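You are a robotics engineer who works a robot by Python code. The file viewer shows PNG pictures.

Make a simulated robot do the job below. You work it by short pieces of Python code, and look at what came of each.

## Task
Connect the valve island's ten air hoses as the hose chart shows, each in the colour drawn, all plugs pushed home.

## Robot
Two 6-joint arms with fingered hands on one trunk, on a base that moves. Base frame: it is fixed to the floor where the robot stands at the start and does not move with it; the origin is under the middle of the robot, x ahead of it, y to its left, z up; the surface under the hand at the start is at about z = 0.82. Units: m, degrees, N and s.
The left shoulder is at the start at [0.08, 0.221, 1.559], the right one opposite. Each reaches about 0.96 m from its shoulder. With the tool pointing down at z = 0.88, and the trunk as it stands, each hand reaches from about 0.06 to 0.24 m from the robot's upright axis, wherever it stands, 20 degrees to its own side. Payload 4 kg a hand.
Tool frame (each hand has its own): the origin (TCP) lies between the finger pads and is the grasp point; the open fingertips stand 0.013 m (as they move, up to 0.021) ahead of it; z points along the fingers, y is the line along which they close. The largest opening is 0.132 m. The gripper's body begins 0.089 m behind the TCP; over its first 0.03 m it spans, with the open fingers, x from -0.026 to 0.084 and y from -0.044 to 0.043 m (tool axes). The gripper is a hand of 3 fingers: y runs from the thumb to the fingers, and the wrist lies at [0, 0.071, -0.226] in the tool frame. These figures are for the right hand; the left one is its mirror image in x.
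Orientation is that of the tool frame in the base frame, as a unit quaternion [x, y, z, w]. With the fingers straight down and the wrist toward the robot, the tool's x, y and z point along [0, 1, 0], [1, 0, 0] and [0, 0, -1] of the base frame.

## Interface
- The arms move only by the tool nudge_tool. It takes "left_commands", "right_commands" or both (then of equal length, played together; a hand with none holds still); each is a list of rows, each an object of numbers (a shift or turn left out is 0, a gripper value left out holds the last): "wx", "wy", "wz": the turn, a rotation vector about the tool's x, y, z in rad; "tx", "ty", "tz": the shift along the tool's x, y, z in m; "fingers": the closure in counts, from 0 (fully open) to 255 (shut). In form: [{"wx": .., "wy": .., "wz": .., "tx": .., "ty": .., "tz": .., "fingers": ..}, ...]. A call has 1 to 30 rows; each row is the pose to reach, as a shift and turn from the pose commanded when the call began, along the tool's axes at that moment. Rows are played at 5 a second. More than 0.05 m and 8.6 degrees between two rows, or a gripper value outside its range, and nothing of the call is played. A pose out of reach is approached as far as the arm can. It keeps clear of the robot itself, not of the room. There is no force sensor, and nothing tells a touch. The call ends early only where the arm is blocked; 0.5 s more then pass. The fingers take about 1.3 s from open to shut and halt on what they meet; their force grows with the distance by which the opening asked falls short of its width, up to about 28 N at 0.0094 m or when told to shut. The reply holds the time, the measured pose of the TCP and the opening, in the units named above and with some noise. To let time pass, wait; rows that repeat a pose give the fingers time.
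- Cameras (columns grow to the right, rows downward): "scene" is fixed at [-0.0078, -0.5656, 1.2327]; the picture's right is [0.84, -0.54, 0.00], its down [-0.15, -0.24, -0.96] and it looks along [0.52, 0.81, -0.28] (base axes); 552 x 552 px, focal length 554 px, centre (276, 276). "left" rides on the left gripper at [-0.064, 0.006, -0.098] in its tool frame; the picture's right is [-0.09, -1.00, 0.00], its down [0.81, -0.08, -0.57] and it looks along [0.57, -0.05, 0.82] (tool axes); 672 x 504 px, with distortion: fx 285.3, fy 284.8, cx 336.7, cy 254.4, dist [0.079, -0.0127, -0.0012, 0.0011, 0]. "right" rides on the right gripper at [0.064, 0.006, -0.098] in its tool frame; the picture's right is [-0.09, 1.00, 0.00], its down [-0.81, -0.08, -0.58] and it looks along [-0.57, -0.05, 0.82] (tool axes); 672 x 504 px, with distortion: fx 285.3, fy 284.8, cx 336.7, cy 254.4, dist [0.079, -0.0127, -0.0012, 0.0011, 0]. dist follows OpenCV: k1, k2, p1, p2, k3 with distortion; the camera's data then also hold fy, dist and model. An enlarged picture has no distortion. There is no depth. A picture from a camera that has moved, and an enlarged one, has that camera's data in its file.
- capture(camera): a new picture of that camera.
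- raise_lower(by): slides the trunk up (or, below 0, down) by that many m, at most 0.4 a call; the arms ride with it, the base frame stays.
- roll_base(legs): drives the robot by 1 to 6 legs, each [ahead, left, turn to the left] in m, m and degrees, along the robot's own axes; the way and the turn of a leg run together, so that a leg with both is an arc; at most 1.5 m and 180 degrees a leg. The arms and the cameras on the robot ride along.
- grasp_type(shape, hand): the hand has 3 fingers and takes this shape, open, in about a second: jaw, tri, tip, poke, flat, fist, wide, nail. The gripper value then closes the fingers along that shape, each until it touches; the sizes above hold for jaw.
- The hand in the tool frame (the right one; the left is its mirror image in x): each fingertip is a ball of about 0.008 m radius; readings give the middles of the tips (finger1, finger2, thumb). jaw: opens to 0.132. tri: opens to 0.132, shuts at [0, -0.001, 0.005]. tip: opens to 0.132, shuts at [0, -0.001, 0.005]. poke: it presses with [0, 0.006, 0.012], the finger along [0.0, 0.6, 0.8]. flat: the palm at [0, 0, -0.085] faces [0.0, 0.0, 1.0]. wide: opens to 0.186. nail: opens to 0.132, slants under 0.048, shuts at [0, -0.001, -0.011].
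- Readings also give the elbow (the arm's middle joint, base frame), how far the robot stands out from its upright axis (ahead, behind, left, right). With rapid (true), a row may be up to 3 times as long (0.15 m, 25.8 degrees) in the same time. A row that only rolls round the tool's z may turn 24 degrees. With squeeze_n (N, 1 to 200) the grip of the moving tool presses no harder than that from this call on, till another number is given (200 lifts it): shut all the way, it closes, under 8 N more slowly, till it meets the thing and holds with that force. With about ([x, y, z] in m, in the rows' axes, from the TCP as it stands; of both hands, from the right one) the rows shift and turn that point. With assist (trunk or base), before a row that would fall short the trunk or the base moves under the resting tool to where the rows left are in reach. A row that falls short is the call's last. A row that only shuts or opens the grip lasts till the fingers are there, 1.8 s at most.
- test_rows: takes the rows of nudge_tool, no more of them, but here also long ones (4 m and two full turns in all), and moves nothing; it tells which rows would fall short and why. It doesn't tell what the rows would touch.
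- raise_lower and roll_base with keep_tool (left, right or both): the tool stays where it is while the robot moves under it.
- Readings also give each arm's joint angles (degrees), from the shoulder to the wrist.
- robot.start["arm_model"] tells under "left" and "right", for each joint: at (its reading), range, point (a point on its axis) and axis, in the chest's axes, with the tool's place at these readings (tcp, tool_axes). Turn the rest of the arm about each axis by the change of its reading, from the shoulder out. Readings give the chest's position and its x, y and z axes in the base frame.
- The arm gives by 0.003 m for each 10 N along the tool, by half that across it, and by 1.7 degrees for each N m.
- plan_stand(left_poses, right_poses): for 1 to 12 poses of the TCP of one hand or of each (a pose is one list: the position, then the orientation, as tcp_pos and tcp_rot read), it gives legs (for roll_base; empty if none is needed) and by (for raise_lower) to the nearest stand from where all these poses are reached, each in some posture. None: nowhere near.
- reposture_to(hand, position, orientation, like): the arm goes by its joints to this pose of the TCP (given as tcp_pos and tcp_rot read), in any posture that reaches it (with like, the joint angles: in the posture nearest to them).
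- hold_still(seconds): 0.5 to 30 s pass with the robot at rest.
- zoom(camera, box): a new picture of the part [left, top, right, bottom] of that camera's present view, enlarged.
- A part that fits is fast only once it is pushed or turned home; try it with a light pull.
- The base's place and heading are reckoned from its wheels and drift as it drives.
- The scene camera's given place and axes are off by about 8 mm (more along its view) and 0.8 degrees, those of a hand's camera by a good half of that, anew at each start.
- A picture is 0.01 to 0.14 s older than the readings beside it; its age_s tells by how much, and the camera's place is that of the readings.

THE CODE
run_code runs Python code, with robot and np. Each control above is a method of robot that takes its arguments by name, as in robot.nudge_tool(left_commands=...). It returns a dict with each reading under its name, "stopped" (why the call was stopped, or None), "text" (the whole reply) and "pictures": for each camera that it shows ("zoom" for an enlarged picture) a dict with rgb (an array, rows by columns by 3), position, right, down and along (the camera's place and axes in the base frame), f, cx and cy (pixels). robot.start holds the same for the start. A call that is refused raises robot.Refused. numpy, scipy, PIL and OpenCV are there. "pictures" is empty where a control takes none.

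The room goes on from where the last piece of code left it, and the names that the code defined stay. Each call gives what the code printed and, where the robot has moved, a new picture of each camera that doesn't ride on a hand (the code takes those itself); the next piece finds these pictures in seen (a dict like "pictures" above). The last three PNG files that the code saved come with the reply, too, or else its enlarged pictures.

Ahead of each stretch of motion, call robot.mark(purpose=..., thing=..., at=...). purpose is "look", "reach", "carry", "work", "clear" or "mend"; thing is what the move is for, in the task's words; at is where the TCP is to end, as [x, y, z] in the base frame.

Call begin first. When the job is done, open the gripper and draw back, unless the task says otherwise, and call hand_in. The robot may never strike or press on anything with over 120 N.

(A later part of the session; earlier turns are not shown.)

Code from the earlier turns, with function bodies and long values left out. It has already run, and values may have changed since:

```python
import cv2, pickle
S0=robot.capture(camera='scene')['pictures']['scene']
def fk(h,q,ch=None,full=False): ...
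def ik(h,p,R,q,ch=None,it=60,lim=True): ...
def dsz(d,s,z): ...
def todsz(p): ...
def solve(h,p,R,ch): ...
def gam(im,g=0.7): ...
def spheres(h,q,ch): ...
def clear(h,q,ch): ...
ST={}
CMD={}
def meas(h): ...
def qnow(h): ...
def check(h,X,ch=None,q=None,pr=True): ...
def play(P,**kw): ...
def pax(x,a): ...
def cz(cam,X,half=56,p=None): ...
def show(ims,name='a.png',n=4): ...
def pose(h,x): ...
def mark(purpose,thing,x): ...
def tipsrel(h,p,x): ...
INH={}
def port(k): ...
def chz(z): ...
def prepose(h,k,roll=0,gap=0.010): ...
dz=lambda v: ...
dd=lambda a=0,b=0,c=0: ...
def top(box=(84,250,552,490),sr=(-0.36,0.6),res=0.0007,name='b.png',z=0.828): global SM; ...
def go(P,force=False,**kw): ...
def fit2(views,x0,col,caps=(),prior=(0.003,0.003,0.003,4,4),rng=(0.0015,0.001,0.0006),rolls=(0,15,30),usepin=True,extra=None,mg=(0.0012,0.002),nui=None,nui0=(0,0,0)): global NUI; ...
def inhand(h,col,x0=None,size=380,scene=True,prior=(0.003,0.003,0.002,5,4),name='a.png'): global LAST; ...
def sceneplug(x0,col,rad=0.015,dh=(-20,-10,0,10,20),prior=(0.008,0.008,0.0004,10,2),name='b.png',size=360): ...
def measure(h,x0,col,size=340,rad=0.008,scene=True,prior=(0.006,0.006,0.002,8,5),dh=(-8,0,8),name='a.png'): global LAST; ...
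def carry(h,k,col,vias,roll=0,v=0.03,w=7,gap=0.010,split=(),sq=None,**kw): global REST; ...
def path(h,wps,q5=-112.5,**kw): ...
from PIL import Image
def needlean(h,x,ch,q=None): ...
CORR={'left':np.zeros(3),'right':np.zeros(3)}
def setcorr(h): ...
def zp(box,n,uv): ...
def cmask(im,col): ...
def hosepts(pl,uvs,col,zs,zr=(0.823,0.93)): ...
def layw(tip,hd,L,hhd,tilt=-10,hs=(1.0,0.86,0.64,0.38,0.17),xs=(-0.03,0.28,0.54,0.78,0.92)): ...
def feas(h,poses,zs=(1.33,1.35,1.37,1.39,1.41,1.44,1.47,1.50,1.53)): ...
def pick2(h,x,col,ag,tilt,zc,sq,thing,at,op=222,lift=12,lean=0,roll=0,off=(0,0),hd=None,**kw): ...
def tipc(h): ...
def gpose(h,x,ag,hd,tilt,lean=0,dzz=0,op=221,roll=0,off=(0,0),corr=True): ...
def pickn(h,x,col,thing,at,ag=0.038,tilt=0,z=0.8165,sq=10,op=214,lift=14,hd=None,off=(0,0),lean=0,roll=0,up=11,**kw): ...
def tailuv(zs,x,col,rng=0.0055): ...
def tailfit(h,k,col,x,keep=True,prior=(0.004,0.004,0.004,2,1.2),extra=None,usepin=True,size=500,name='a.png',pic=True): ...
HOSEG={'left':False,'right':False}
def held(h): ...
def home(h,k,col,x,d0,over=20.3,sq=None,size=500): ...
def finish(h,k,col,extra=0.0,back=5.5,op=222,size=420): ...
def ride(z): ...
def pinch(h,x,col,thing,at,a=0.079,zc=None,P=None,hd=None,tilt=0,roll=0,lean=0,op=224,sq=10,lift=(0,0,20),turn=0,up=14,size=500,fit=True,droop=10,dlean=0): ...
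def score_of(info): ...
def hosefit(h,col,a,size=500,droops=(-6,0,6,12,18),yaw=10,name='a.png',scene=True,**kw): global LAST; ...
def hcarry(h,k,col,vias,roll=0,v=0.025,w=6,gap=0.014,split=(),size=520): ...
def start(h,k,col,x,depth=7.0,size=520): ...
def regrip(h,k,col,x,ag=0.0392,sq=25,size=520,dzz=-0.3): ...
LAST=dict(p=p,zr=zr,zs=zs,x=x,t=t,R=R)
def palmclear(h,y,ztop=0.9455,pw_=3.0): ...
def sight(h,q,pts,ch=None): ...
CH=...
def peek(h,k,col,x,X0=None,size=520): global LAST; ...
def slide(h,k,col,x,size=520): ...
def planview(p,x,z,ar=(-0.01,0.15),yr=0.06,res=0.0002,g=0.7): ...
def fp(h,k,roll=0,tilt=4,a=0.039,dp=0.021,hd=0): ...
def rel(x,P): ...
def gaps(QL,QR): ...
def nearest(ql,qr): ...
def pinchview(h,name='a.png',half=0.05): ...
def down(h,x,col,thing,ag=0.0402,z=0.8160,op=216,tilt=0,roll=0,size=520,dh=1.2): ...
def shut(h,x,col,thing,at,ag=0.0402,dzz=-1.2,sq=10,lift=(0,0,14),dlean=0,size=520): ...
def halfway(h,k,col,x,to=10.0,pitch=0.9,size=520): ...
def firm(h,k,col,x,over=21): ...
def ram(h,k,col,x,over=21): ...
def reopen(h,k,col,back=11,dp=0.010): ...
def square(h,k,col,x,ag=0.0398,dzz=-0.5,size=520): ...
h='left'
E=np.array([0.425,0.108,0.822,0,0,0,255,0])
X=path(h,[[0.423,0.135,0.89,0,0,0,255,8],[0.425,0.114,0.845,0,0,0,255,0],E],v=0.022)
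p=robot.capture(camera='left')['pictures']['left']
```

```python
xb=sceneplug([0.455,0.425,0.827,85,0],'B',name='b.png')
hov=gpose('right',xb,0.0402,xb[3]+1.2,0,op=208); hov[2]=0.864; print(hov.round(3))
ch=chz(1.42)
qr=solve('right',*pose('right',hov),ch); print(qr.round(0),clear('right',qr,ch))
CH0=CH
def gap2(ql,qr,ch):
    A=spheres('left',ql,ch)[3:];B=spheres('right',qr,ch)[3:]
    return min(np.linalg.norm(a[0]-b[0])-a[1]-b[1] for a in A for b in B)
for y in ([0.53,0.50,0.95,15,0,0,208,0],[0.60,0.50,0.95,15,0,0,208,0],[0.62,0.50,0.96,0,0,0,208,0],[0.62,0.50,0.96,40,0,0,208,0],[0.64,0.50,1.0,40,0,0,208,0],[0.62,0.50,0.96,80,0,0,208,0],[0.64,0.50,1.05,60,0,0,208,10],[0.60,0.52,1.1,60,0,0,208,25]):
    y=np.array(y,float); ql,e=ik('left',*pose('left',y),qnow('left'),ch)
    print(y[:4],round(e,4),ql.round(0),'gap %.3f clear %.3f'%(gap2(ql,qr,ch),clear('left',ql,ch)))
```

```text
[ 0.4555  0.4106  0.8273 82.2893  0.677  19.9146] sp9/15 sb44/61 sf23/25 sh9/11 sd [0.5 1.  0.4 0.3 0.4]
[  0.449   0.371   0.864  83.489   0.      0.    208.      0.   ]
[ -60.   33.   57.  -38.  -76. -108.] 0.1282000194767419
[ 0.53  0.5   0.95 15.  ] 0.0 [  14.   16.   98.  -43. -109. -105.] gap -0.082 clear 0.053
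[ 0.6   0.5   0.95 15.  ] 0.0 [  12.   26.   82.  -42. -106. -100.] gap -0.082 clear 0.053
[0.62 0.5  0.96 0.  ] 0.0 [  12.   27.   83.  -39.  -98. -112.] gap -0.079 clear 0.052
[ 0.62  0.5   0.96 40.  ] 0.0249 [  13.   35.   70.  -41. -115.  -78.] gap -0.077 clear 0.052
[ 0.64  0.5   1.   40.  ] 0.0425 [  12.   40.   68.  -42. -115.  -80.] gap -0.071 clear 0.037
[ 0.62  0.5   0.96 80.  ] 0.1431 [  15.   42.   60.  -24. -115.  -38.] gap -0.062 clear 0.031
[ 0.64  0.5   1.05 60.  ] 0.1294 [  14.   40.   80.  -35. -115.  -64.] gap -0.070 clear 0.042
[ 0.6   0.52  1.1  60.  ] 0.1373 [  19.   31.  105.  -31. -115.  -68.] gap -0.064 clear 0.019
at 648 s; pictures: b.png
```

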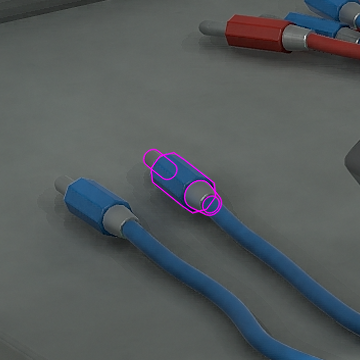

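```python
ch=chz(1.43)
hov2=hov.copy(); hov2[2]=0.816; hov3=hov.copy(); hov3[2]=0.89
QRs=[solve('right',*pose('right',y),ch) for y in (hov,hov2,hov3)]
print([q.round(0) for q in QRs])
q0=qnow('left'); res=[]
p_,R_,pts,axs=fk('right',QRs[0],ch,True); print('right pts',[todsz(a).round(2).tolist() for a in pts])
p_,R_,pts,axs=fk('left',q0,ch,True); print('left pts',[todsz(a).round(2).tolist() for a in pts])
for d_ in (0.25,0.32,0.4,0.5,0.6,0.68):
  for s_ in (0.3,0.42,0.52):
    for z_ in (0.95,1.05,1.15,1.3):
      for ln in (0,25,50,75):
        for hd_ in (-30,0,40):
          y=np.array([d_,s_,z_,hd_,0,0,208,ln],float); ql,e=ik('left',*pose('left',y),q0,ch,it=25)
          if e>5e-4 or ql[2]>145: continue
          c_=clear('left',ql,ch)
          if c_<0.02: continue
          g=min(gap2(ql,q,ch) for q in QRs)
          res.append((g,c_,np.abs(ql-q0).max(),y,ql))
res.sort(key=lambda r:-r[0])
for r in res[:25]: print('%.3f %.3f %3.0f'%r[:3],r[3][[0,1,2,3,7]],r[4].round(0))
```

```text
[array([ -60.,   33.,   55.,  -38.,  -74., -107.]), array([ -60.,   36.,   42.,  -40.,  -66., -100.]), array([ -60.,   33.,   60.,  -37.,  -78., -110.])]
right pts [[0.09, -0.12, 1.53], [0.09, -0.12, 1.43], [0.21, 0.08, 1.14], [0.26, 0.18, 1.1], [0.38, 0.38, 1.09], [0.42, 0.37, 1.04]]
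left pts [[0.09, 0.32, 1.53], [0.09, 0.32, 1.43], [0.16, 0.26, 1.07], [0.24, 0.19, 1.02], [0.42, 0.03, 1.0], [0.42, 0.08, 0.95]]
0.079 0.029 116 [  0.32   0.52   0.95 -30.    25.  ] [  55.  -32.  136.   14.  -50. -170.]
0.077 0.036  96 [ 0.25  0.52  0.95 40.   25.  ] [  55.  -30.  141.  -19.  -88. -102.]
0.073 0.036  97 [ 0.4   0.52  0.95 40.   75.  ] [ 56. -31. 121.  22. -40. -96.]
0.068 0.029 116 [  0.25   0.52   0.95 -30.     0.  ] [  49.  -28.  140.   -7.  -73. -170.]
0.063 0.032  97 [ 0.4   0.52  1.05  0.   75.  ] [  56.  -35.  133.   38.  -24. -139.]
0.063 0.029 138 [  0.4    0.52   1.05 -30.    75.  ] [ 61. -35. 127. -80.  27. -41.]
0.063 0.129 129 [  0.32   0.42   0.95 -30.    50.  ] [  53.  -53.  131. -101.   17.  -40.]
0.062 0.036 102 [ 0.32  0.52  0.95 40.   50.  ] [ 61. -33. 135.   2. -66. -98.]
0.060 0.132  83 [ 0.32  0.42  0.95  0.   50.  ] [ 30. -52. 136. -33. -28. -79.]
0.059 0.136 108 [ 0.32  0.42  0.95 40.   75.  ] [  67.  -52.  128.   43.  -35. -123.]
0.057 0.029  82 [  0.5    0.52   1.15 -30.    50.  ] [  34.   -8.  143.   -2.  -59. -136.]
0.055 0.029 109 [  0.4    0.52   1.05 -30.    50.  ] [  52.  -30.  140.   27.  -38. -163.]
0.053 0.136  71 [ 0.32  0.42  0.95 40.   50.  ] [ 30. -47. 140. -18. -62. -63.]
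0.051 0.036  97 [ 0.4   0.52  1.05 40.   75.  ] [ 56. -31. 138.  17. -56. -88.]
0.051 0.032  86 [ 0.4   0.52  1.05  0.   50.  ] [  44.  -27.  143.   -3.  -56. -115.]
0.050 0.032  86 [ 0.32  0.52  0.95  0.   25.  ] [  45.  -29.  137.  -15.  -64. -125.]
0.050 0.032 106 [ 0.25  0.52  0.95  0.   25.  ] [  65.  -37.  141.    1.  -58. -146.]
0.048 0.036  83 [ 0.4   0.52  1.05 40.   50.  ] [ 42. -18. 144.  -9. -90. -82.]
0.048 0.032  70 [ 0.5   0.52  1.15  0.   50.  ] [  29.   -2.  143.  -16.  -82. -107.]
0.047 0.032  87 [0.32 0.52 1.05 0.   0.  ] [  30.   -6.  142.  -36. -110. -141.]
0.045 0.029  97 [  0.4    0.52   1.05 -30.    25.  ] [  38.  -16.  144.   -4.  -72. -150.]
0.044 0.032  86 [ 0.4   0.52  0.95  0.   50.  ] [  44.  -30.  128.   -5.  -37. -113.]
0.042 0.032  73 [ 0.4   0.52  1.05  0.   25.  ] [  32.  -11.  142.  -22.  -90. -121.]
0.041 0.032 109 [ 0.32  0.52  0.95  0.   50.  ] [  68.  -38.  132.   29.  -38. -152.]
0.035 0.032  82 [0.25 0.52 0.95 0.   0.  ] [  40.  -25.  138.  -30.  -86. -135.]
at 648 s; pictures: none, as the robot has not moved
```

```python
ch=chz(1.42)
QRs=[solve('right',*pose('right',y),ch) for y in (hov,hov2,hov3)]
res=[]
for d_ in (0.42,0.46,0.5,0.54,0.58):
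  for s_ in (0.50,0.52):
    for z_ in (1.0,1.05,1.10,1.15,1.2):
      for ln in (25,35,45,55):
        for hd_ in (-20,0,20):
          y=np.array([d_,s_,z_,hd_,0,0,208,ln],float); ql,e=ik('left',*pose('left',y),[30,-5,140,-16,-82,-107],ch,it=25)
          if e>5e-4 or ql[2]>143: continue
          c_=clear('left',ql,ch)
          if c_<0.03: continue
          g=min(gap2(ql,q,ch) for q in QRs)
          res.append((g,c_,np.abs(ql-q0).max(),y,ql))
res.sort(key=lambda r:-r[0])
for r in res[:22]: print('%.3f %.3f %3.0f'%r[:3],r[3][[0,1,2,3,7]],r[4].round(0))
```

```text
0.048 0.033  90 [  0.42   0.52   1.   -20.    55.  ] [  47.  -30.  132.   17.  -28. -144.]
0.047 0.033  88 [  0.42   0.52   1.05 -20.    55.  ] [  47.  -29.  139.   13.  -37. -140.]
0.044 0.032  84 [ 0.42  0.52  1.05  0.   55.  ] [  43.  -26.  142.   -3.  -52. -111.]
0.044 0.033  82 [ 0.42  0.52  1.05 20.   55.  ] [ 41. -22. 143.  -8. -69. -93.]
0.043 0.033  80 [  0.46   0.52   1.1  -20.    55.  ] [  39.  -20.  143.    0.  -48. -127.]
0.043 0.033  83 [  0.42   0.52   1.05 -20.    45.  ] [  42.  -24.  142.    1.  -51. -135.]
0.040 0.033  84 [  0.42   0.52   1.05 -20.    25.  ] [  33.  -10.  142.  -13.  -80. -138.]
0.040 0.033  73 [ 0.42  0.52  1.05 20.   35.  ] [  32.   -9.  142.  -22.  -97. -100.]
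0.039 0.032  70 [ 0.46  0.52  1.1   0.   35.  ] [  29.   -2.  143.  -20.  -93. -116.]
0.039 0.032  75 [ 0.42  0.52  1.05  0.   35.  ] [  34.  -14.  143.  -17.  -81. -115.]
0.037 0.032  84 [ 0.42  0.52  1.    0.   55.  ] [  43.  -29.  134.   -4.  -42. -110.]
0.036 0.032  69 [ 0.5   0.52  1.15  0.   45.  ] [  28.    3.  143.  -18.  -91. -111.]
0.036 0.033  70 [  0.54   0.52   1.2  -20.    55.  ] [  29.    3.  142.  -10.  -71. -121.]
0.035 0.033  84 [  0.46   0.52   1.1  -20.    25.  ] [  29.    1.  141.  -16.  -91. -138.]
0.035 0.032  71 [ 0.42  0.52  1.05  0.   25.  ] [  30.   -7.  141.  -24.  -93. -121.]
0.033 0.033  83 [  0.42   0.52   1.   -20.    45.  ] [  42.  -27.  135.    2.  -42. -136.]
0.033 0.053  82 [  0.46   0.5    1.1  -20.    25.  ] [  25.   -0.  143.  -19.  -92. -136.]
0.030 0.033  79 [  0.5    0.52   1.15 -20.    35.  ] [  28.    6.  142.  -14.  -89. -133.]
0.030 0.053  85 [  0.42   0.5    1.   -20.    55.  ] [  42.  -33.  133.    7.  -26. -135.]
0.030 0.033  72 [  0.5    0.52   1.1  -20.    45.  ] [  31.   -8.  139.  -11.  -65. -125.]
0.030 0.033  82 [ 0.42  0.52  1.   20.   55.  ] [ 41. -26. 136.  -8. -59. -91.]
0.030 0.033  71 [ 0.5   0.52  1.1  20.   55.  ] [ 30.  -6. 139. -16. -83. -86.]
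at 648 s; pictures: none, as the robot has not moved
```

```python
dzt=CH['p'][2]-1.42
PL=np.array([0.435,0.52,1.065+dzt,0,0,0,208,35]); c=CMD['left'].copy()
o=c.copy(); o[6]=214
XL=path('left',[[0.426,0.112,0.85,0,0,0,214,6],[0.43,0.20,0.93,0,0,0,208,22],[0.435,0.40,1.05,0,0,0,208,33],PL],v=0.04,w=7,start=o)
XL=np.vstack([o,XL])
HR=hov.copy(); HR[2]+=dzt
XR=path('right',[[0.53,0.02,0.99,30,0,0,208,0],[0.47,0.24,0.95,68,0,0,208,0],HR],v=0.04,w=7.5)
bl,QL=check('left',XL); br,QR=check('right',XR); print(XL[-1].round(3),XR[:,7].max())
for dl in (2,4,6,8):
    print(dl,gaps(QL,np.vstack([qnow('right')[None]]*dl+[QR])))
print(QL[:,2].round(0))
```

```text
left 16 rows; unreachable [] margin 2@2 clear 0.032@15 q end [  32.  -10.  143.  -18.  -85. -115.] max dq 10.0
right 17 rows; unreachable [] margin 7@1 clear 0.131@0 q end [ -60.   33.   57.  -38.  -76. -108.] max dq 8.0
[  0.435   0.52    1.119   0.      0.      0.    208.     35.   ] 0.0
2 [0.1  0.09 0.07 0.07 0.07 0.08 0.08 0.09 0.09 0.08 0.08 0.08 0.09 0.1  0.1  0.08 0.07 0.06 0.05]
4 [0.1  0.09 0.07 0.08 0.1  0.12 0.13 0.14 0.15 0.15 0.15 0.14 0.14 0.15 0.14 0.12 0.1  0.08 0.07 0.06 0.05]
6 [0.1  0.09 0.07 0.08 0.11 0.13 0.16 0.19 0.2  0.21 0.22 0.21 0.21 0.21 0.2  0.18 0.15 0.12 0.1  0.08 0.07 0.06 0.05]
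8 [0.1  0.09 0.07 0.08 0.11 0.13 0.16 0.2  0.23 0.26 0.28 0.28 0.26 0.24 0.23 0.22 0.21 0.18 0.15 0.12 0.1  0.08 0.07 0.06 0.05]
[ 77.  82.  92. 101. 109. 116. 122. 127. 131. 135. 138. 141. 142. 143. 143. 143.]
at 648 s; pictures: none, as the robot has not moved
```

```python
mark('clear','blue hose',PL); XL[:3,6]=208; XL[:,6]=208
go({'left':XL[:3]}); HOSEG['left']=False; print(ST['left_fingertips'],CMD['left'].round(3))
p=robot.capture(camera='left')['pictures']['left']; Image.fromarray(gam(p['rgb'])).save('a.png')
```

```text
left 3 rows; unreachable [] margin 2@2 clear 0.086@0 q end [ -43.    2.   92.  -38. -113.  -53.] max dq 10.0
arm gap 0.073
[[-0.0118, 0.0198, -0.0109], [0.012, 0.0207, -0.0113], [0.0008, -0.0208, -0.0129]] [  0.427   0.12    0.866   0.      0.      0.    208.     10.495]
at 650 s; pictures: scene, a.png
```

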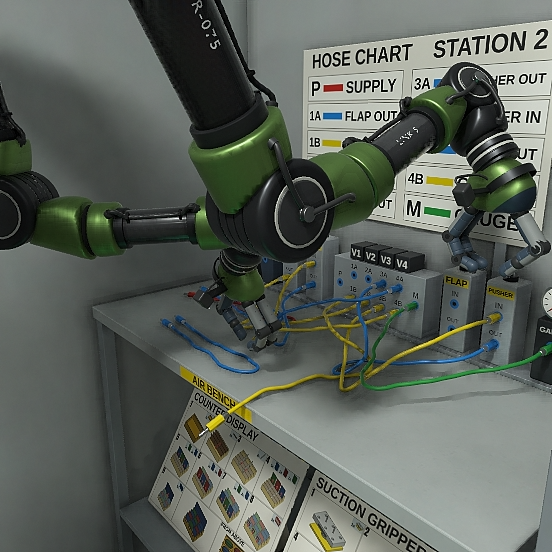

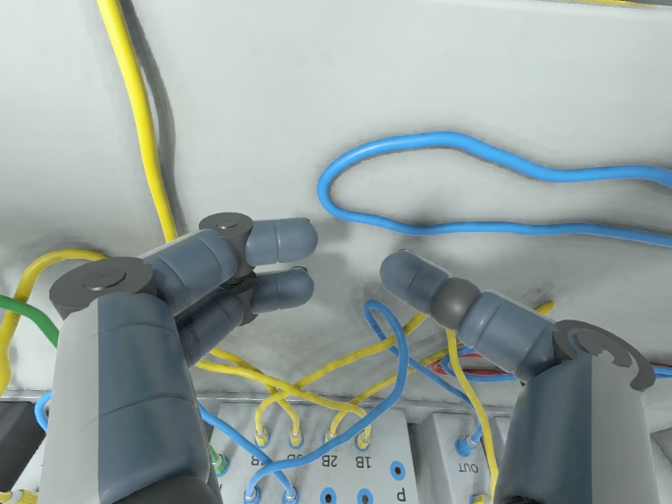

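```python
xb=sceneplug(xb[:5],'B',name='b.png',rad=0.008,dh=(-8,0,8))
hov=gpose('right',xb,0.0402,xb[3]+1.2,0,op=208); hov[2]=0.866; HR=hov.copy(); HR[2]+=dzt
XR=path('right',[[0.53,0.02,0.99,30,0,0,208,0],[0.47,0.24,0.95,68,0,0,208,0],HR],v=0.04,w=7.5)
XR=np.vstack([CMD['right'],XR])
mark('reach','blue hose plug',hov); go({'left':XL[3:],'right':XR}); ride(1.42)
h='right'; x=measure(h,xb,'B'); setcorr(h)
Image.fromarray(planview(LAST['p'],x,0.828)).save('c.png')
```

```text
[ 0.4524  0.4077  0.8273 84.6289  0.5703 24.7637] sp9/16 sb46/63 sf21/24 sh9/11 sd [0.5 0.9 0.4 0.3 0.4]
left 13 rows; unreachable [] margin 3@0 clear 0.032@12 q end [  32.  -10.  143.  -18.  -85. -115.] max dq 9.0
right 18 rows; unreachable [] margin 6@2 clear 0.123@0 q end [ -60.   32.   60.  -37.  -75. -111.] max dq 7.0
arm gap 0.056
trunk 1.4207 [array([-0.2, -2.9,  1.2]), array([-0. ,  1.3, -1. ])]
rp29/29 rb61/81 rf16/17 rh9/9 sp10/16 sb34/62 sf23/24 sh8/11 sd [0.4 0.8 0.3 0.2 0.3] shift [ 0.7 -1.  -0.9] 
 plug [ 0.4524  0.4078  0.8271 84.5125  0.5002 20.0764] centre z 0.8268
corr [-2.5  0.   1.7] meas-vis [-2.6  1.3  0.7]
at 657 s; pictures: scene, b.png, a.png, c.png
```

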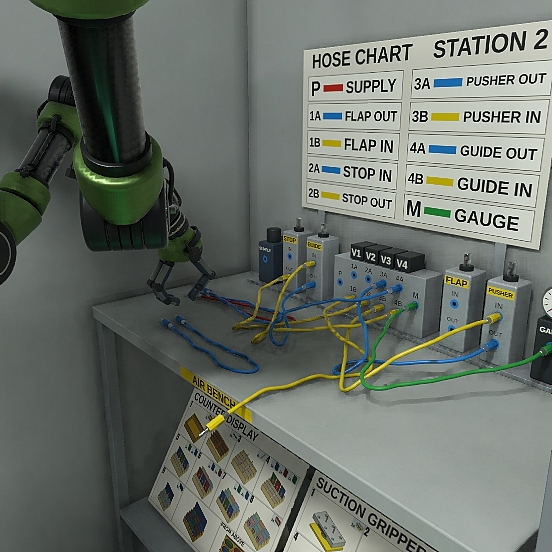

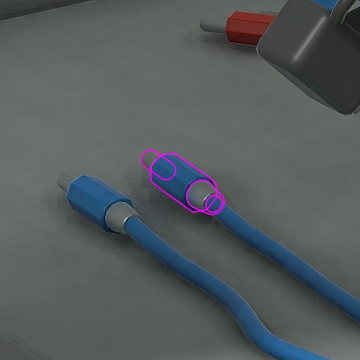

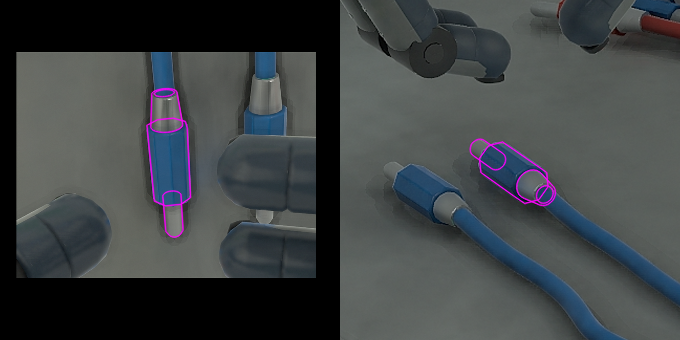

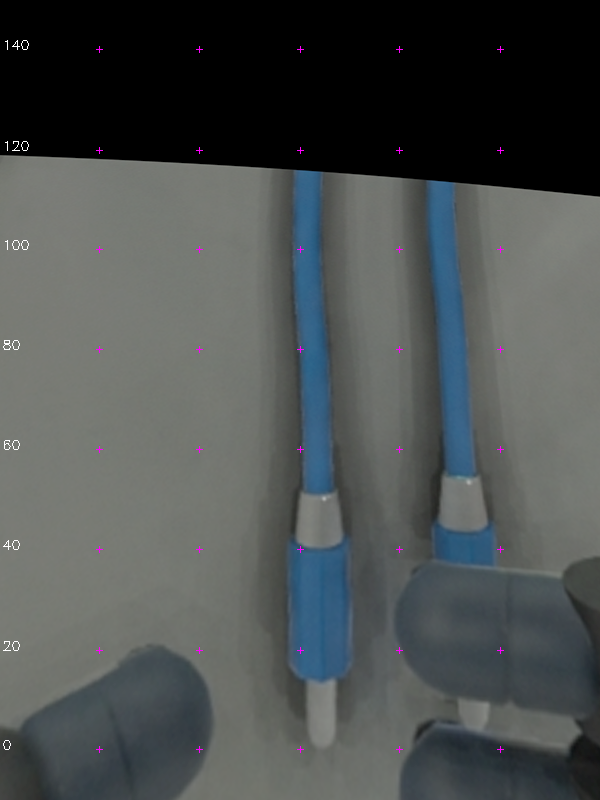

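```python
h='right'
G=gpose(h,x,0.0402,x[3]+1.2,0,0,0,op=219,off=(1.0,0)); G[2]=0.816+CORR[h][2]*0.5; U=G+dz(16)
X=path(h,[U,G],v=0.016,w=6,auto=False); X[:,6]=219
mark('reach','blue hose plug',G); go({h:X}); HOSEG[h]=False; print(ST[h+'_fingertips'],((todsz(meas(h)[0])-G[:3])*1000).round(1))
x=inhand(h,'B',x,size=520)
```

```text
right 5 rows; unreachable [] margin 39@4 clear 0.081@4 q end [ -60.   33.   49.  -39.  -67. -105.] max dq 3.0
arm gap 0.058
[[0.0118, 0.0174, -0.0106], [-0.0126, 0.0151, -0.0121], [-0.0003, -0.018, -0.0124]] [2.6 1.4 6.2]
rp24/24 rb29/77 rf18/20 rh9/9 sb23/31 sf10/14 sh9/11 sd [0.4 0.7 0.4 0.3 0.5] shift [ 0.6 -0.7 -0.8]
in hand: tip [-38.3  -0.3  -3.9] dir [-1.    -0.022  0.002]
tips [[50.5, 16.5, 6.8], [26.1, 14.7, 8.4], [37.6, -18.6, 8.2]] roll 12.0
at 658 s; pictures: scene, a.png
```

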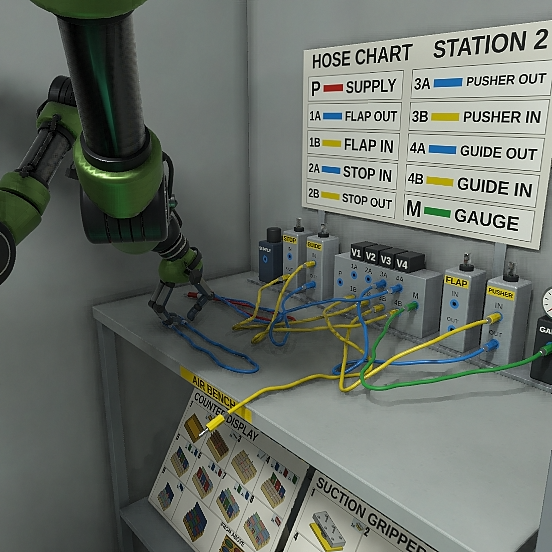

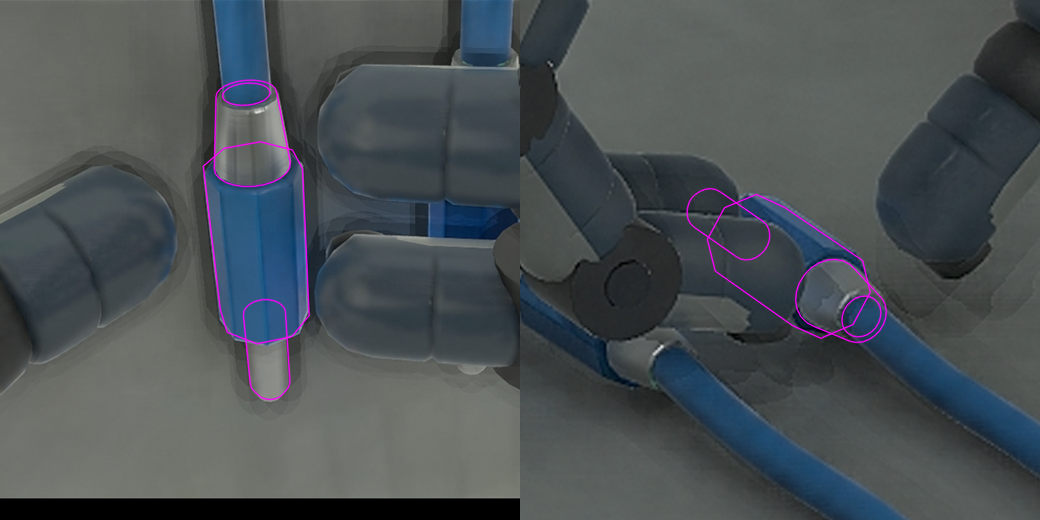

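```python
x=shut(h,x,'B','blue hose',prepose(h,'FLAP_OUT'),dzz=-0.5); top(name='b.png')
```

```text
right 2 rows; unreachable [] margin 40@0 clear 0.081@0 q end [ -60.   32.   50.  -39.  -68. -105.] max dq 0.0
adj [-2.  -1.7 -8. ] [[0.012, 0.009, -0.0113], [-0.0125, 0.0101, -0.0145], [0.0001, -0.0104, -0.0126]] [2.6 4.1 7.7]
[[0.0119, 0.0064, -0.0122], [-0.0125, 0.0082, -0.0117], [0.0004, -0.0057, -0.014]]
Traceback (most recent call last):
  File "code343", line 1, in <module>
    x=shut(h,x,'B','blue hose',prepose(h,'FLAP_OUT'),dzz=-0.5); top(name='b.png')
  File "code308", line 9, in shut
    mark('carry',thing,at); E=G2+dd(*lift); E[7]+=dlean; play({h:np.array([G2+0.15*(E-G2),G2+0.5*(E-G2),E])}); print(ST[h+'_fingertips']); assert held(h)
                                                                                                                                                  ~~~~^^^
AssertionError
at 661 s; pictures: scene
```

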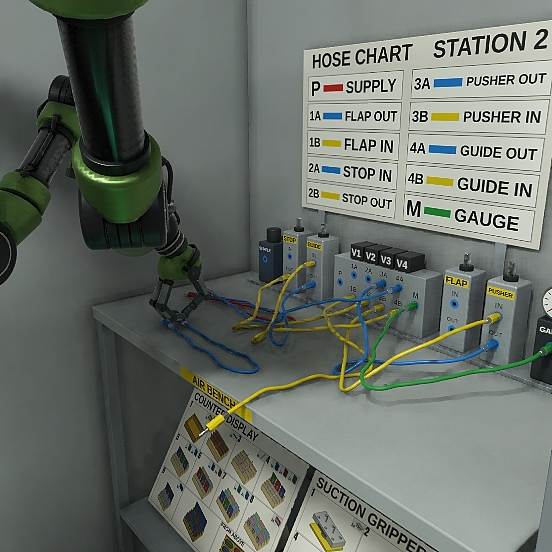

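```python
p=robot.capture(camera=h)['pictures'][h]; X_=dsz(*pax(x,0.027))
zr=cz(h,X_,half=110,p=p); zs=cz('scene',X_,half=46,p=S0)
show([cv2.resize(gam(zr['rgb']),(600,600)),cv2.resize(gam(zs['rgb']),(600,600))],'a.png'); print(CMD[h].round(4),((todsz(meas(h)[0])-CMD[h][:3])*1000).round(1))
```

```text
[  0.4438   0.3662   0.8304  85.7125   0.       0.     255.       0.    ] [0.7 0.4 0.4]
at 661 s; pictures: a.png
```

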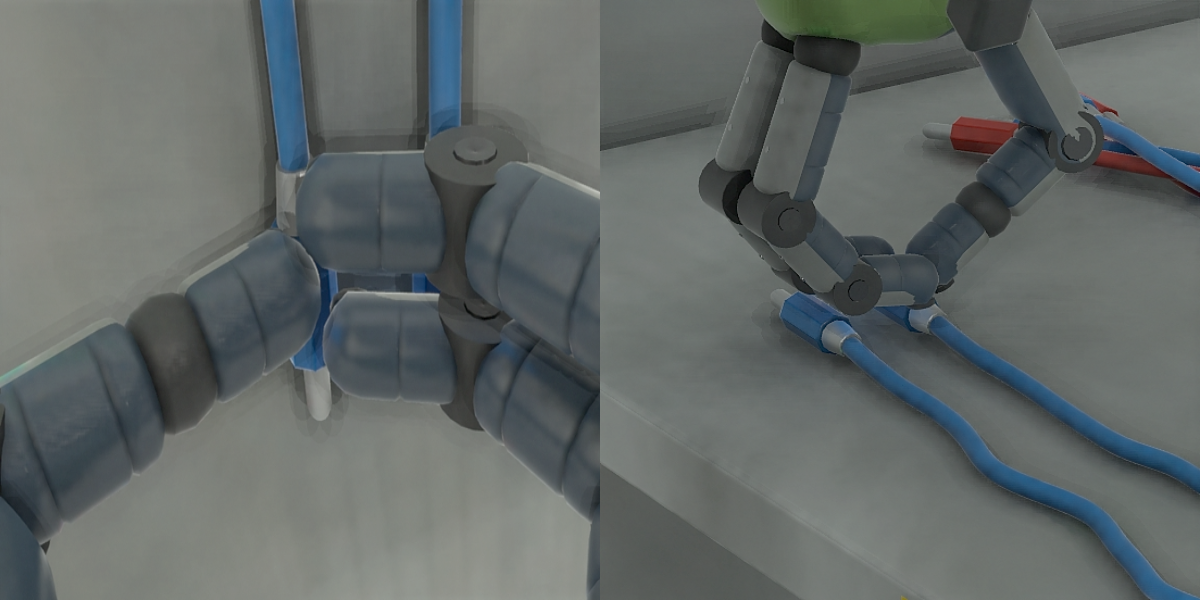

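```python
xb=sceneplug(x[:5],'B',name='b.png',rad=0.005,dh=(-8,0,8))
xf=sceneplug([0.423,0.407,0.827,85,0],'B',name='c.png',rad=0.008,dh=(-8,0,8))
```

```text
[ 0.448   0.3972  0.8274 87.7872  0.9287 19.8101] sp2/18 sb16/65 sf0/25 sh4/11 sd [0.7 1.3 0.6 1.  1. ]
[ 0.4204  0.4077  0.8274 86.683   0.7562 16.3744] sp10/17 sb33/63 sf18/25 sh7/10 sd [0.5 0.9 0.4 0.4 0.3]
at 661 s; pictures: b.png, c.png
```

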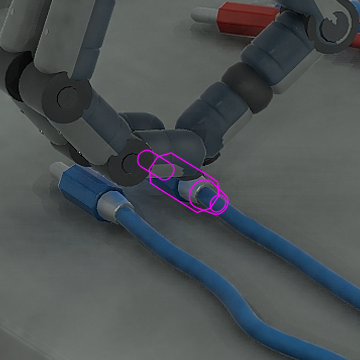

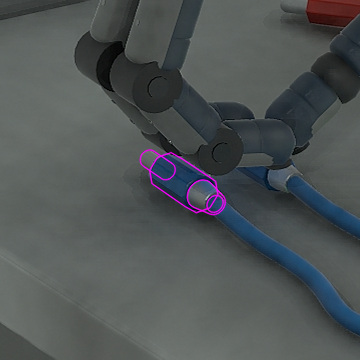

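```python
c=CMD[h].copy(); c[6]=219
def P_(a,b,z,hd,op=219): y=c+dd(a,b,0); y[2]=z; y[3]=hd; y[6]=op; return y
X=np.array([P_(0,0,0.8295,85.7),P_(2,0,0.8255,85.5),P_(10,-0.8,0.8252,84),P_(20,-2,0.8252,81.5),P_(29,-3.2,0.8250,79.5),P_(26,-2.8,0.8215,79.5),P_(24.5,-2.5,0.8168,79.5)])
mark('mend','blue hose plug',X[-1]); go({h:X}); print(ST[h+'_fingertips'],((todsz(meas(h)[0])-CMD[h][:3])*1000).round(1))
x0=np.array([0.4524+0.027,0.4045,0.827,78,0.5])
x=measure(h,x0,'B',size=520); print('tips',tipsrel(h,dict(LAST['p'],position=LAST['p']['position']+NUI),x).round(1).tolist())
```

```text
right 7 rows; unreachable [] margin 32@6 clear 0.081@6 q end [-59.  37.  42. -40. -68. -99.] max dq 3.0
arm gap 0.076
[[0.0113, 0.017, -0.0107], [-0.012, 0.0193, -0.0113], [-0.0003, -0.018, -0.0117]] [ 2.  -0.4  1.8]
rp23/23 rb33/77 rf19/20 rh9/10 sp3/10 sb18/32 sf11/12 sh6/11 sd [0.5 0.8 0.3 0.2 0.3] shift [ 1.5 -1.2  0.1] 
 plug [ 0.4762  0.4045  0.8271 78.6659  1.085  -9.6863] centre z 0.8266
tips [[53.2, 13.7, 2.8], [29.9, 16.3, 3.0], [41.1, -21.2, 3.6]]
at 663 s; pictures: scene, a.png
```

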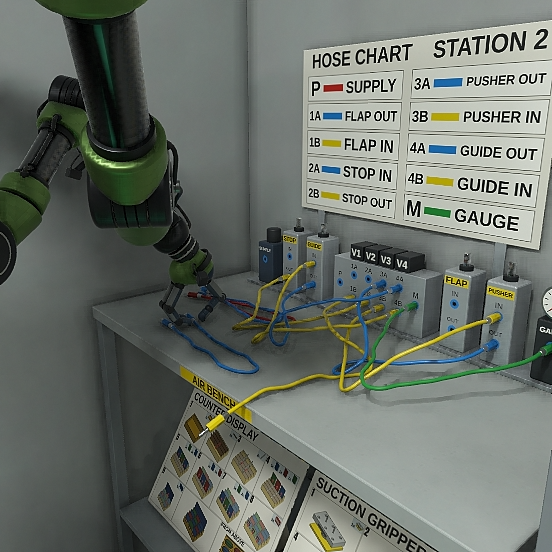

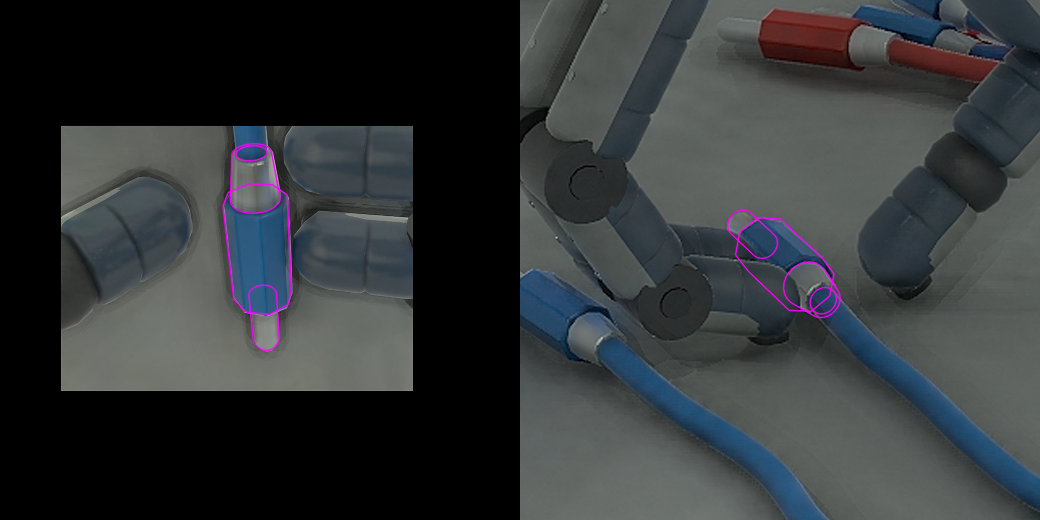

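```python
mark('reach','blue hose plug',CMD[h]); x=shut(h,x,'B','blue hose',prepose(h,'FLAP_OUT'),dzz=-1.2); top(name='b.png')
```

```text
right 2 rows; unreachable [] margin 32@0 clear 0.080@0 q end [-59.  37.  42. -40. -68. -99.] max dq 0.0
adj [-4.   2.3 -3.9] [[0.012, 0.0098, -0.0106], [-0.0121, 0.0122, -0.011], [-0.0001, -0.0122, -0.0135]] [3.5 0.1 1.2]
[[0.012, 0.0098, -0.0106], [-0.0121, 0.0122, -0.011], [-0.0001, -0.0122, -0.0135]]
rp22/22 rb27/38 rf12/12 rh7/7 sp4/7 sb12/16 sf2/3 sh1/2 sd [0.5 0.8 0.3 0.3 0.4] shift [ 0.4  0.1 -0.2]
in hand: tip [-39.1  -1.   -9.5] dir [-1.    -0.02  -0.008]
tips [[51.3, 9.8, 1.5], [27.3, 12.7, 1.7], [38.8, -12.0, 4.3]] roll 13.0
at 666 s; pictures: scene, a.png, b.png
```

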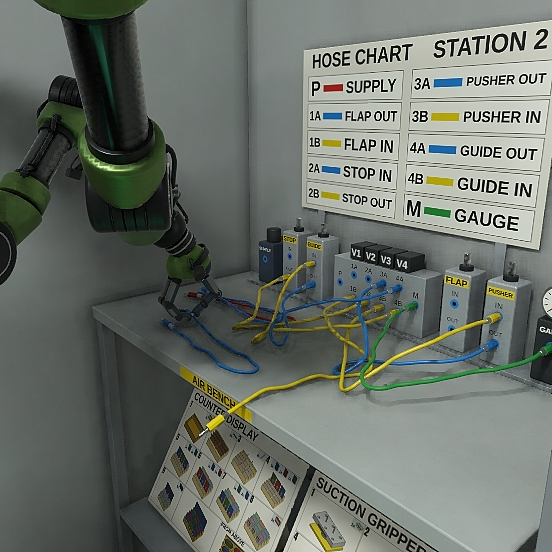

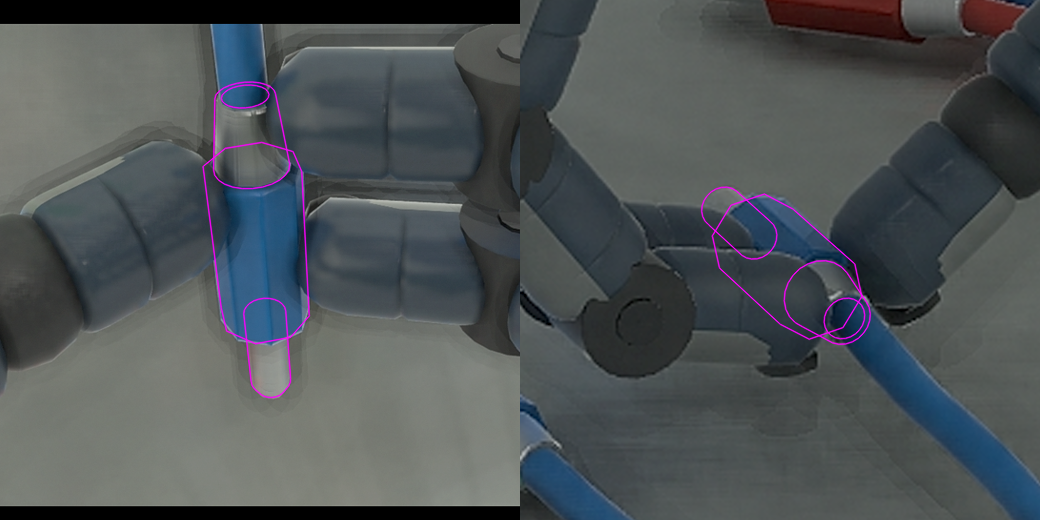

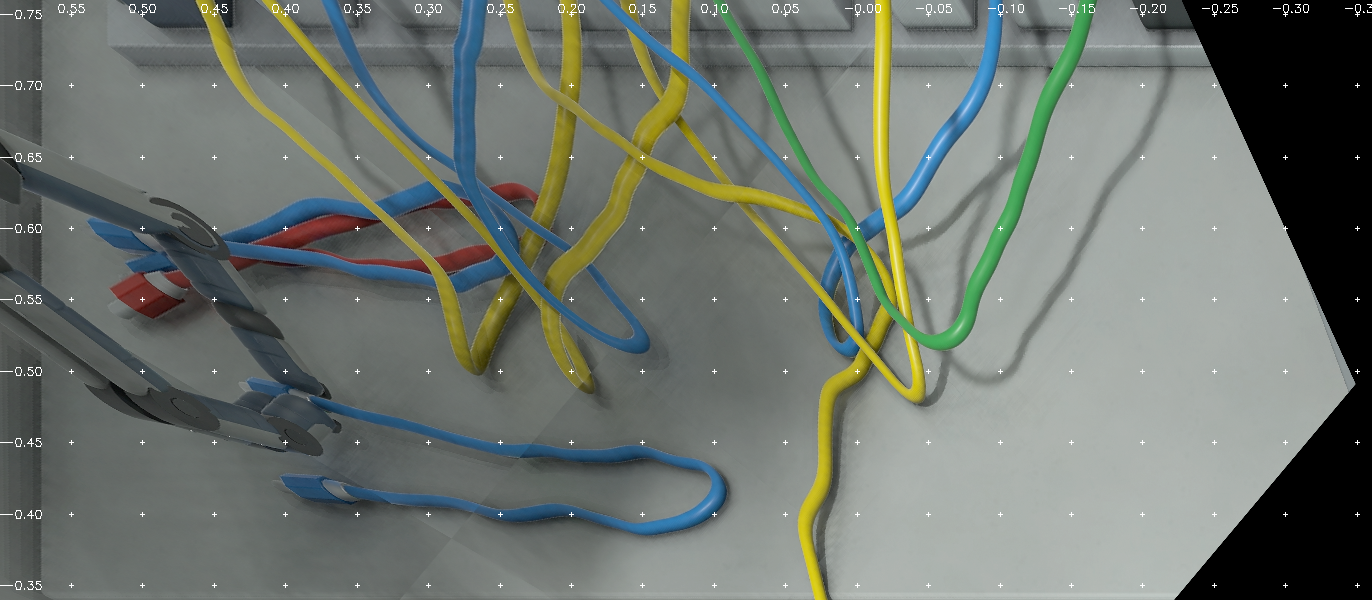

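```python
print(CMD, INH['right'], ST['right_fingertips'], CH['p'])
h='right'; LAST['p']=robot.capture(camera=h)['pictures'][h]; print(ST['right_fingertips'], ((todsz(meas(h)[0])-CMD[h][:3])*1000).round(1))
vias=[[0.505,0.325,0.885,66,8,0,255,0],[0.575,0.22,0.945,36,16,0,255,0],[0.632,0.06,0.958,-4,16,0,255,0],[0.664,-0.05,0.935,-7,10,0,255,0],[0.678,-0.061,0.89,-2,4,0,255,0]]
pre=prepose(h,'FLAP_OUT'); print(pre.round(3))
X=path(h,vias+[pre],v=0.03,w=7); b,Q=check(h,X); print(X[:,[0,1,2,3,4,7]].round(3)); print(gaps(qnow('left')[None],Q)); print(palmclear(h,pre),palmclear(h,fp(h,'FLAP_OUT')))
```

```text
{'left': array([  0.435 ,   0.52  ,   1.0651,   0.    ,   0.    ,   0.    , 208.    ,  35.    ]), 'right': array([  0.4643,   0.366 ,   0.8296,  79.5   ,   0.    ,   0.    , 255.    ,   0.    ])} (array([-0.0391, -0.001 , -0.0095]), array([-0.9998, -0.0199, -0.008 ])) [[0.012, 0.0098, -0.0106], [-0.0121, 0.0122, -0.011], [-0.0001, -0.0122, -0.0135]] [0.0037 0.1015 1.4195]
[[0.012, 0.0098, -0.0106], [-0.0121, 0.0122, -0.011], [-0.0001, -0.0122, -0.0135]] [ 1.7 -1.  -1.3]
[  0.684  -0.06    0.857   1.14   -0.058   0.    255.      0.   ]
right 23 rows; unreachable [] margin 3@14 clear 0.040@22 q end [-13.  39.  45. -39. -93. -78.] max dq 10.0
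[[ 0.471  0.36   0.839 77.565  1.433  0.   ]
 [ 0.485  0.347  0.86  72.992  4.471  0.   ]
 [ 0.5    0.331  0.879 67.915  7.175  0.   ]
 [ 0.515  0.313  0.895 62.319  9.468  0.   ]
 [ 0.53   0.294  0.911 56.579 11.649  0.   ]
 [ 0.544  0.273  0.924 50.64  13.599  0.   ]
 [ 0.558  0.251  0.936 44.418 15.132  0.   ]
 [ 0.572  0.227  0.944 37.843 15.95   0.   ]
 [ 0.583  0.203  0.948 31.149 16.     0.   ]
 [ 0.592  0.182  0.95  24.453 16.     0.   ]
 [ 0.599  0.161  0.953 17.758 16.     0.   ]
 [ 0.607  0.139  0.955 11.063 16.     0.   ]
 [ 0.615  0.114  0.956  4.375 16.     0.   ]
 [ 0.624  0.086  0.958 -1.188 16.     0.   ]
 [ 0.632  0.059  0.958 -4.045 15.995  0.   ]
 [ 0.64   0.031  0.957 -5.126 15.541  0.   ]
 [ 0.646  0.004  0.953 -5.953 14.49   0.   ]
 [ 0.653 -0.024  0.947 -6.601 12.892  0.   ]
 [ 0.663 -0.048  0.936 -6.994 10.327  0.   ]
 [ 0.673 -0.058  0.912 -4.591  6.76   0.   ]
 [ 0.679 -0.061  0.884 -1.422  3.272  0.   ]
 [ 0.683 -0.061  0.866  0.354  0.982  0.   ]
 [ 0.684 -0.06   0.857  1.14  -0.058  0.   ]]
[0.07 0.08 0.1  0.11 0.12 0.13 0.14 0.16 0.18 0.19 0.2  0.21 0.21 0.22 0.23 0.24 0.26 0.27 0.28 0.29 0.3  0.31 0.31]
(0.0252, array([-0.026, -0.007, -0.097]), array([ 0.71 , -0.067,  0.955])) (0.006, array([-0.022,  0.002, -0.091]), array([ 0.729, -0.058,  0.95 ]))
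at 666 s; pictures: none, as the robot has not moved
```

```python
mark('carry','blue hose',pre); x=carry(h,'FLAP_OUT','B',vias,split=(0.6,),sq=13,size=520); top(name='b.png')
```

```text
right 23 rows; unreachable [] margin 3@14 clear 0.040@22 q end [-13.  39.  45. -39. -93. -78.] max dq 10.0
[[0.012, 0.01, -0.0113], [-0.0117, 0.0126, -0.0101], [-0.0001, -0.0122, -0.0135]]
[[0.012, 0.01, -0.0113], [-0.0117, 0.0126, -0.0101], [-0.0001, -0.0122, -0.0135]]
ring 84 [-0.3 -0.1 -0.4] rp23/23 rb35/45 rf12/12 rh1/7 sb10/23 sf4/11 sh10/10 sd [0.2 0.1 0.3 0.3 0.3] 
 tip-port [-11.8  -1.8   1.9] hd,pitch,roll [-1.3  1.  27.9] | vs model [-1.3 -0.5  1.7 -1.1  0.7] | tool-cmd [-0.5 -1.2  0.7] [-0.2  -0.12 -0.17] lean -2.3
at 671 s; pictures: scene, a.png, b.png
```

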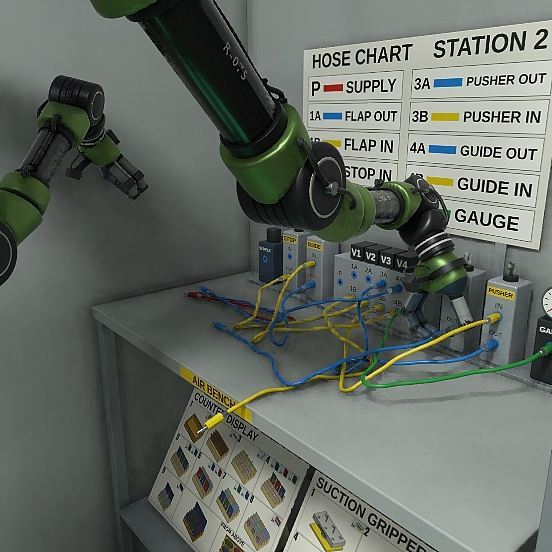

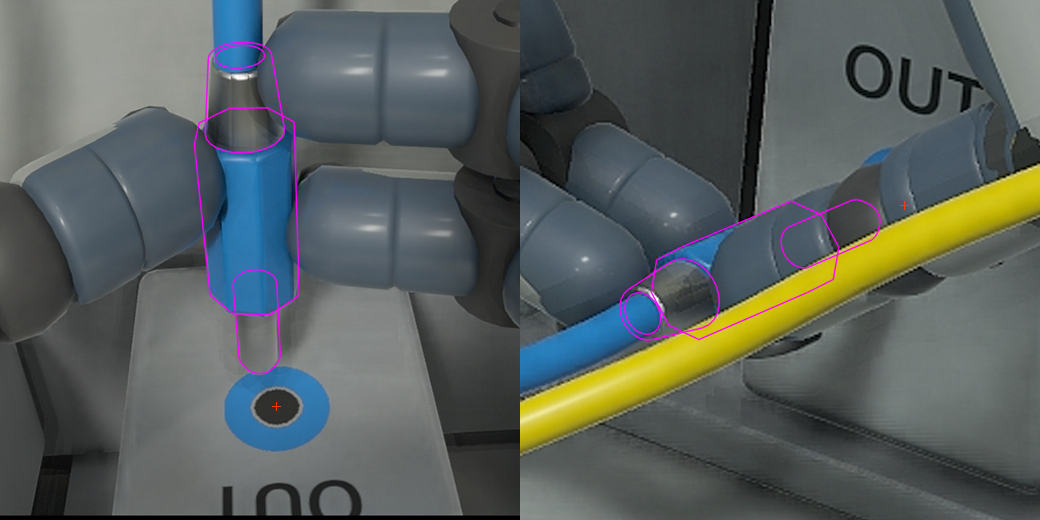

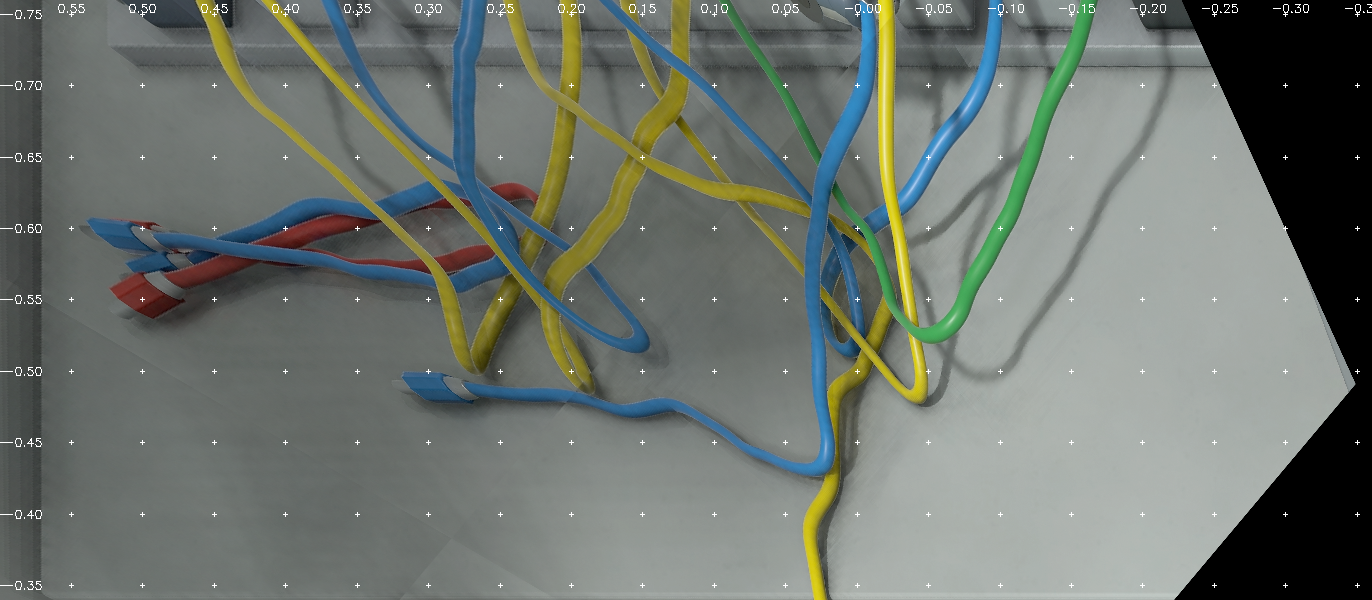

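```python
x=halfway(h,'FLAP_OUT','B',x)
```

```text
[  0.696  -0.059   0.856   2.428  -0.16    0.    255.      0.   ]
right 6 rows; unreachable [] margin 22@5 clear 0.020@5 q end [-12.  46.  32. -39. -88. -75.] max dq 2.0
[[0.012, 0.01, -0.0113], [-0.0117, 0.0113, -0.0114], [-0.0001, -0.0122, -0.0135]]
ring 68 [-0.1 -0.1 -0.1] rb32/39 rf9/12 rh2/7 sb13/22 sf5/11 sh10/10 sd [0.2 0.2 0.2 0.4 0.4] 
 DEPTH 8.2 [ 0.2 -0. ] hd,pitch [-0.5  1.6] | tool-cmd [-2.4 -0.4  0.7] [-0.07 -0.12 -0.23] lean -2.0
at 673 s; pictures: scene, a.png
```

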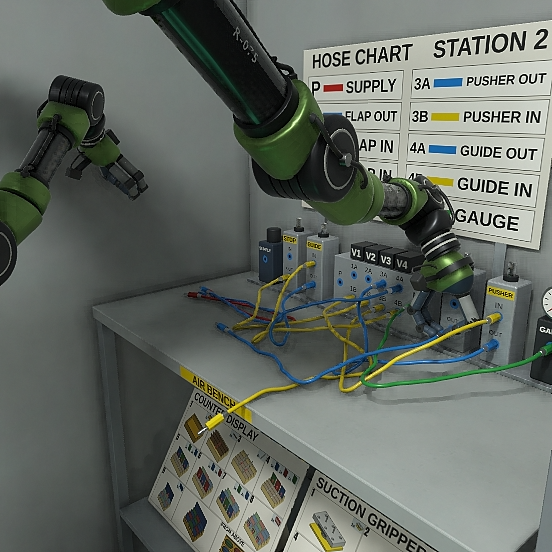

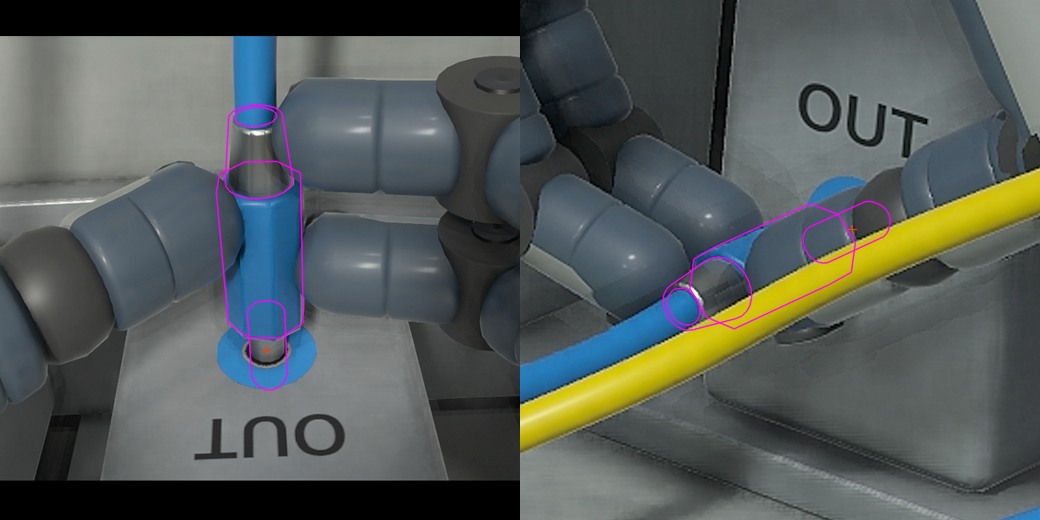

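```python
k='FLAP_OUT'; col='B'
CORR[h]=CMD[h][:3]-todsz(LAST['t'])-[0.0007,0,0]; print(CORR[h]*1000)
o=CMD[h].copy(); o[6]=232; play({h:np.array([o])}); x=square(h,k,col,x)
```

```text
[ 1.7403  0.3979 -0.7492]
right 2 rows; unreachable [] margin 27@0 clear 0.038@0 q end [-13.  40.  43. -40. -88. -75.] max dq 0.0
adj [-1.7  0.4 -1.7] [0.6 4.2] [[0.0124, 0.0104, -0.0121], [-0.012, 0.01, -0.0102], [0.0004, -0.0114, -0.0132]]
ring 64 [ 0.3 -0.5  0.4] rb35/49 rf15/15 rh3/8 sb23/27 sf8/9 sh6/11 sd [0.2 0.2 0.2 0.4 0.3] 
 DEPTH 9.0 [-0.2 -0.4] hd,pitch [-3.1 -0.5] | tool-cmd [-1.6 -0.2  0.4] [-0.15 -0.21 -0.22] lean -2.3
[-40.3  -3.6 -10. ] [-0.992 -0.104  0.075]
at 676 s; pictures: scene, a.png
```

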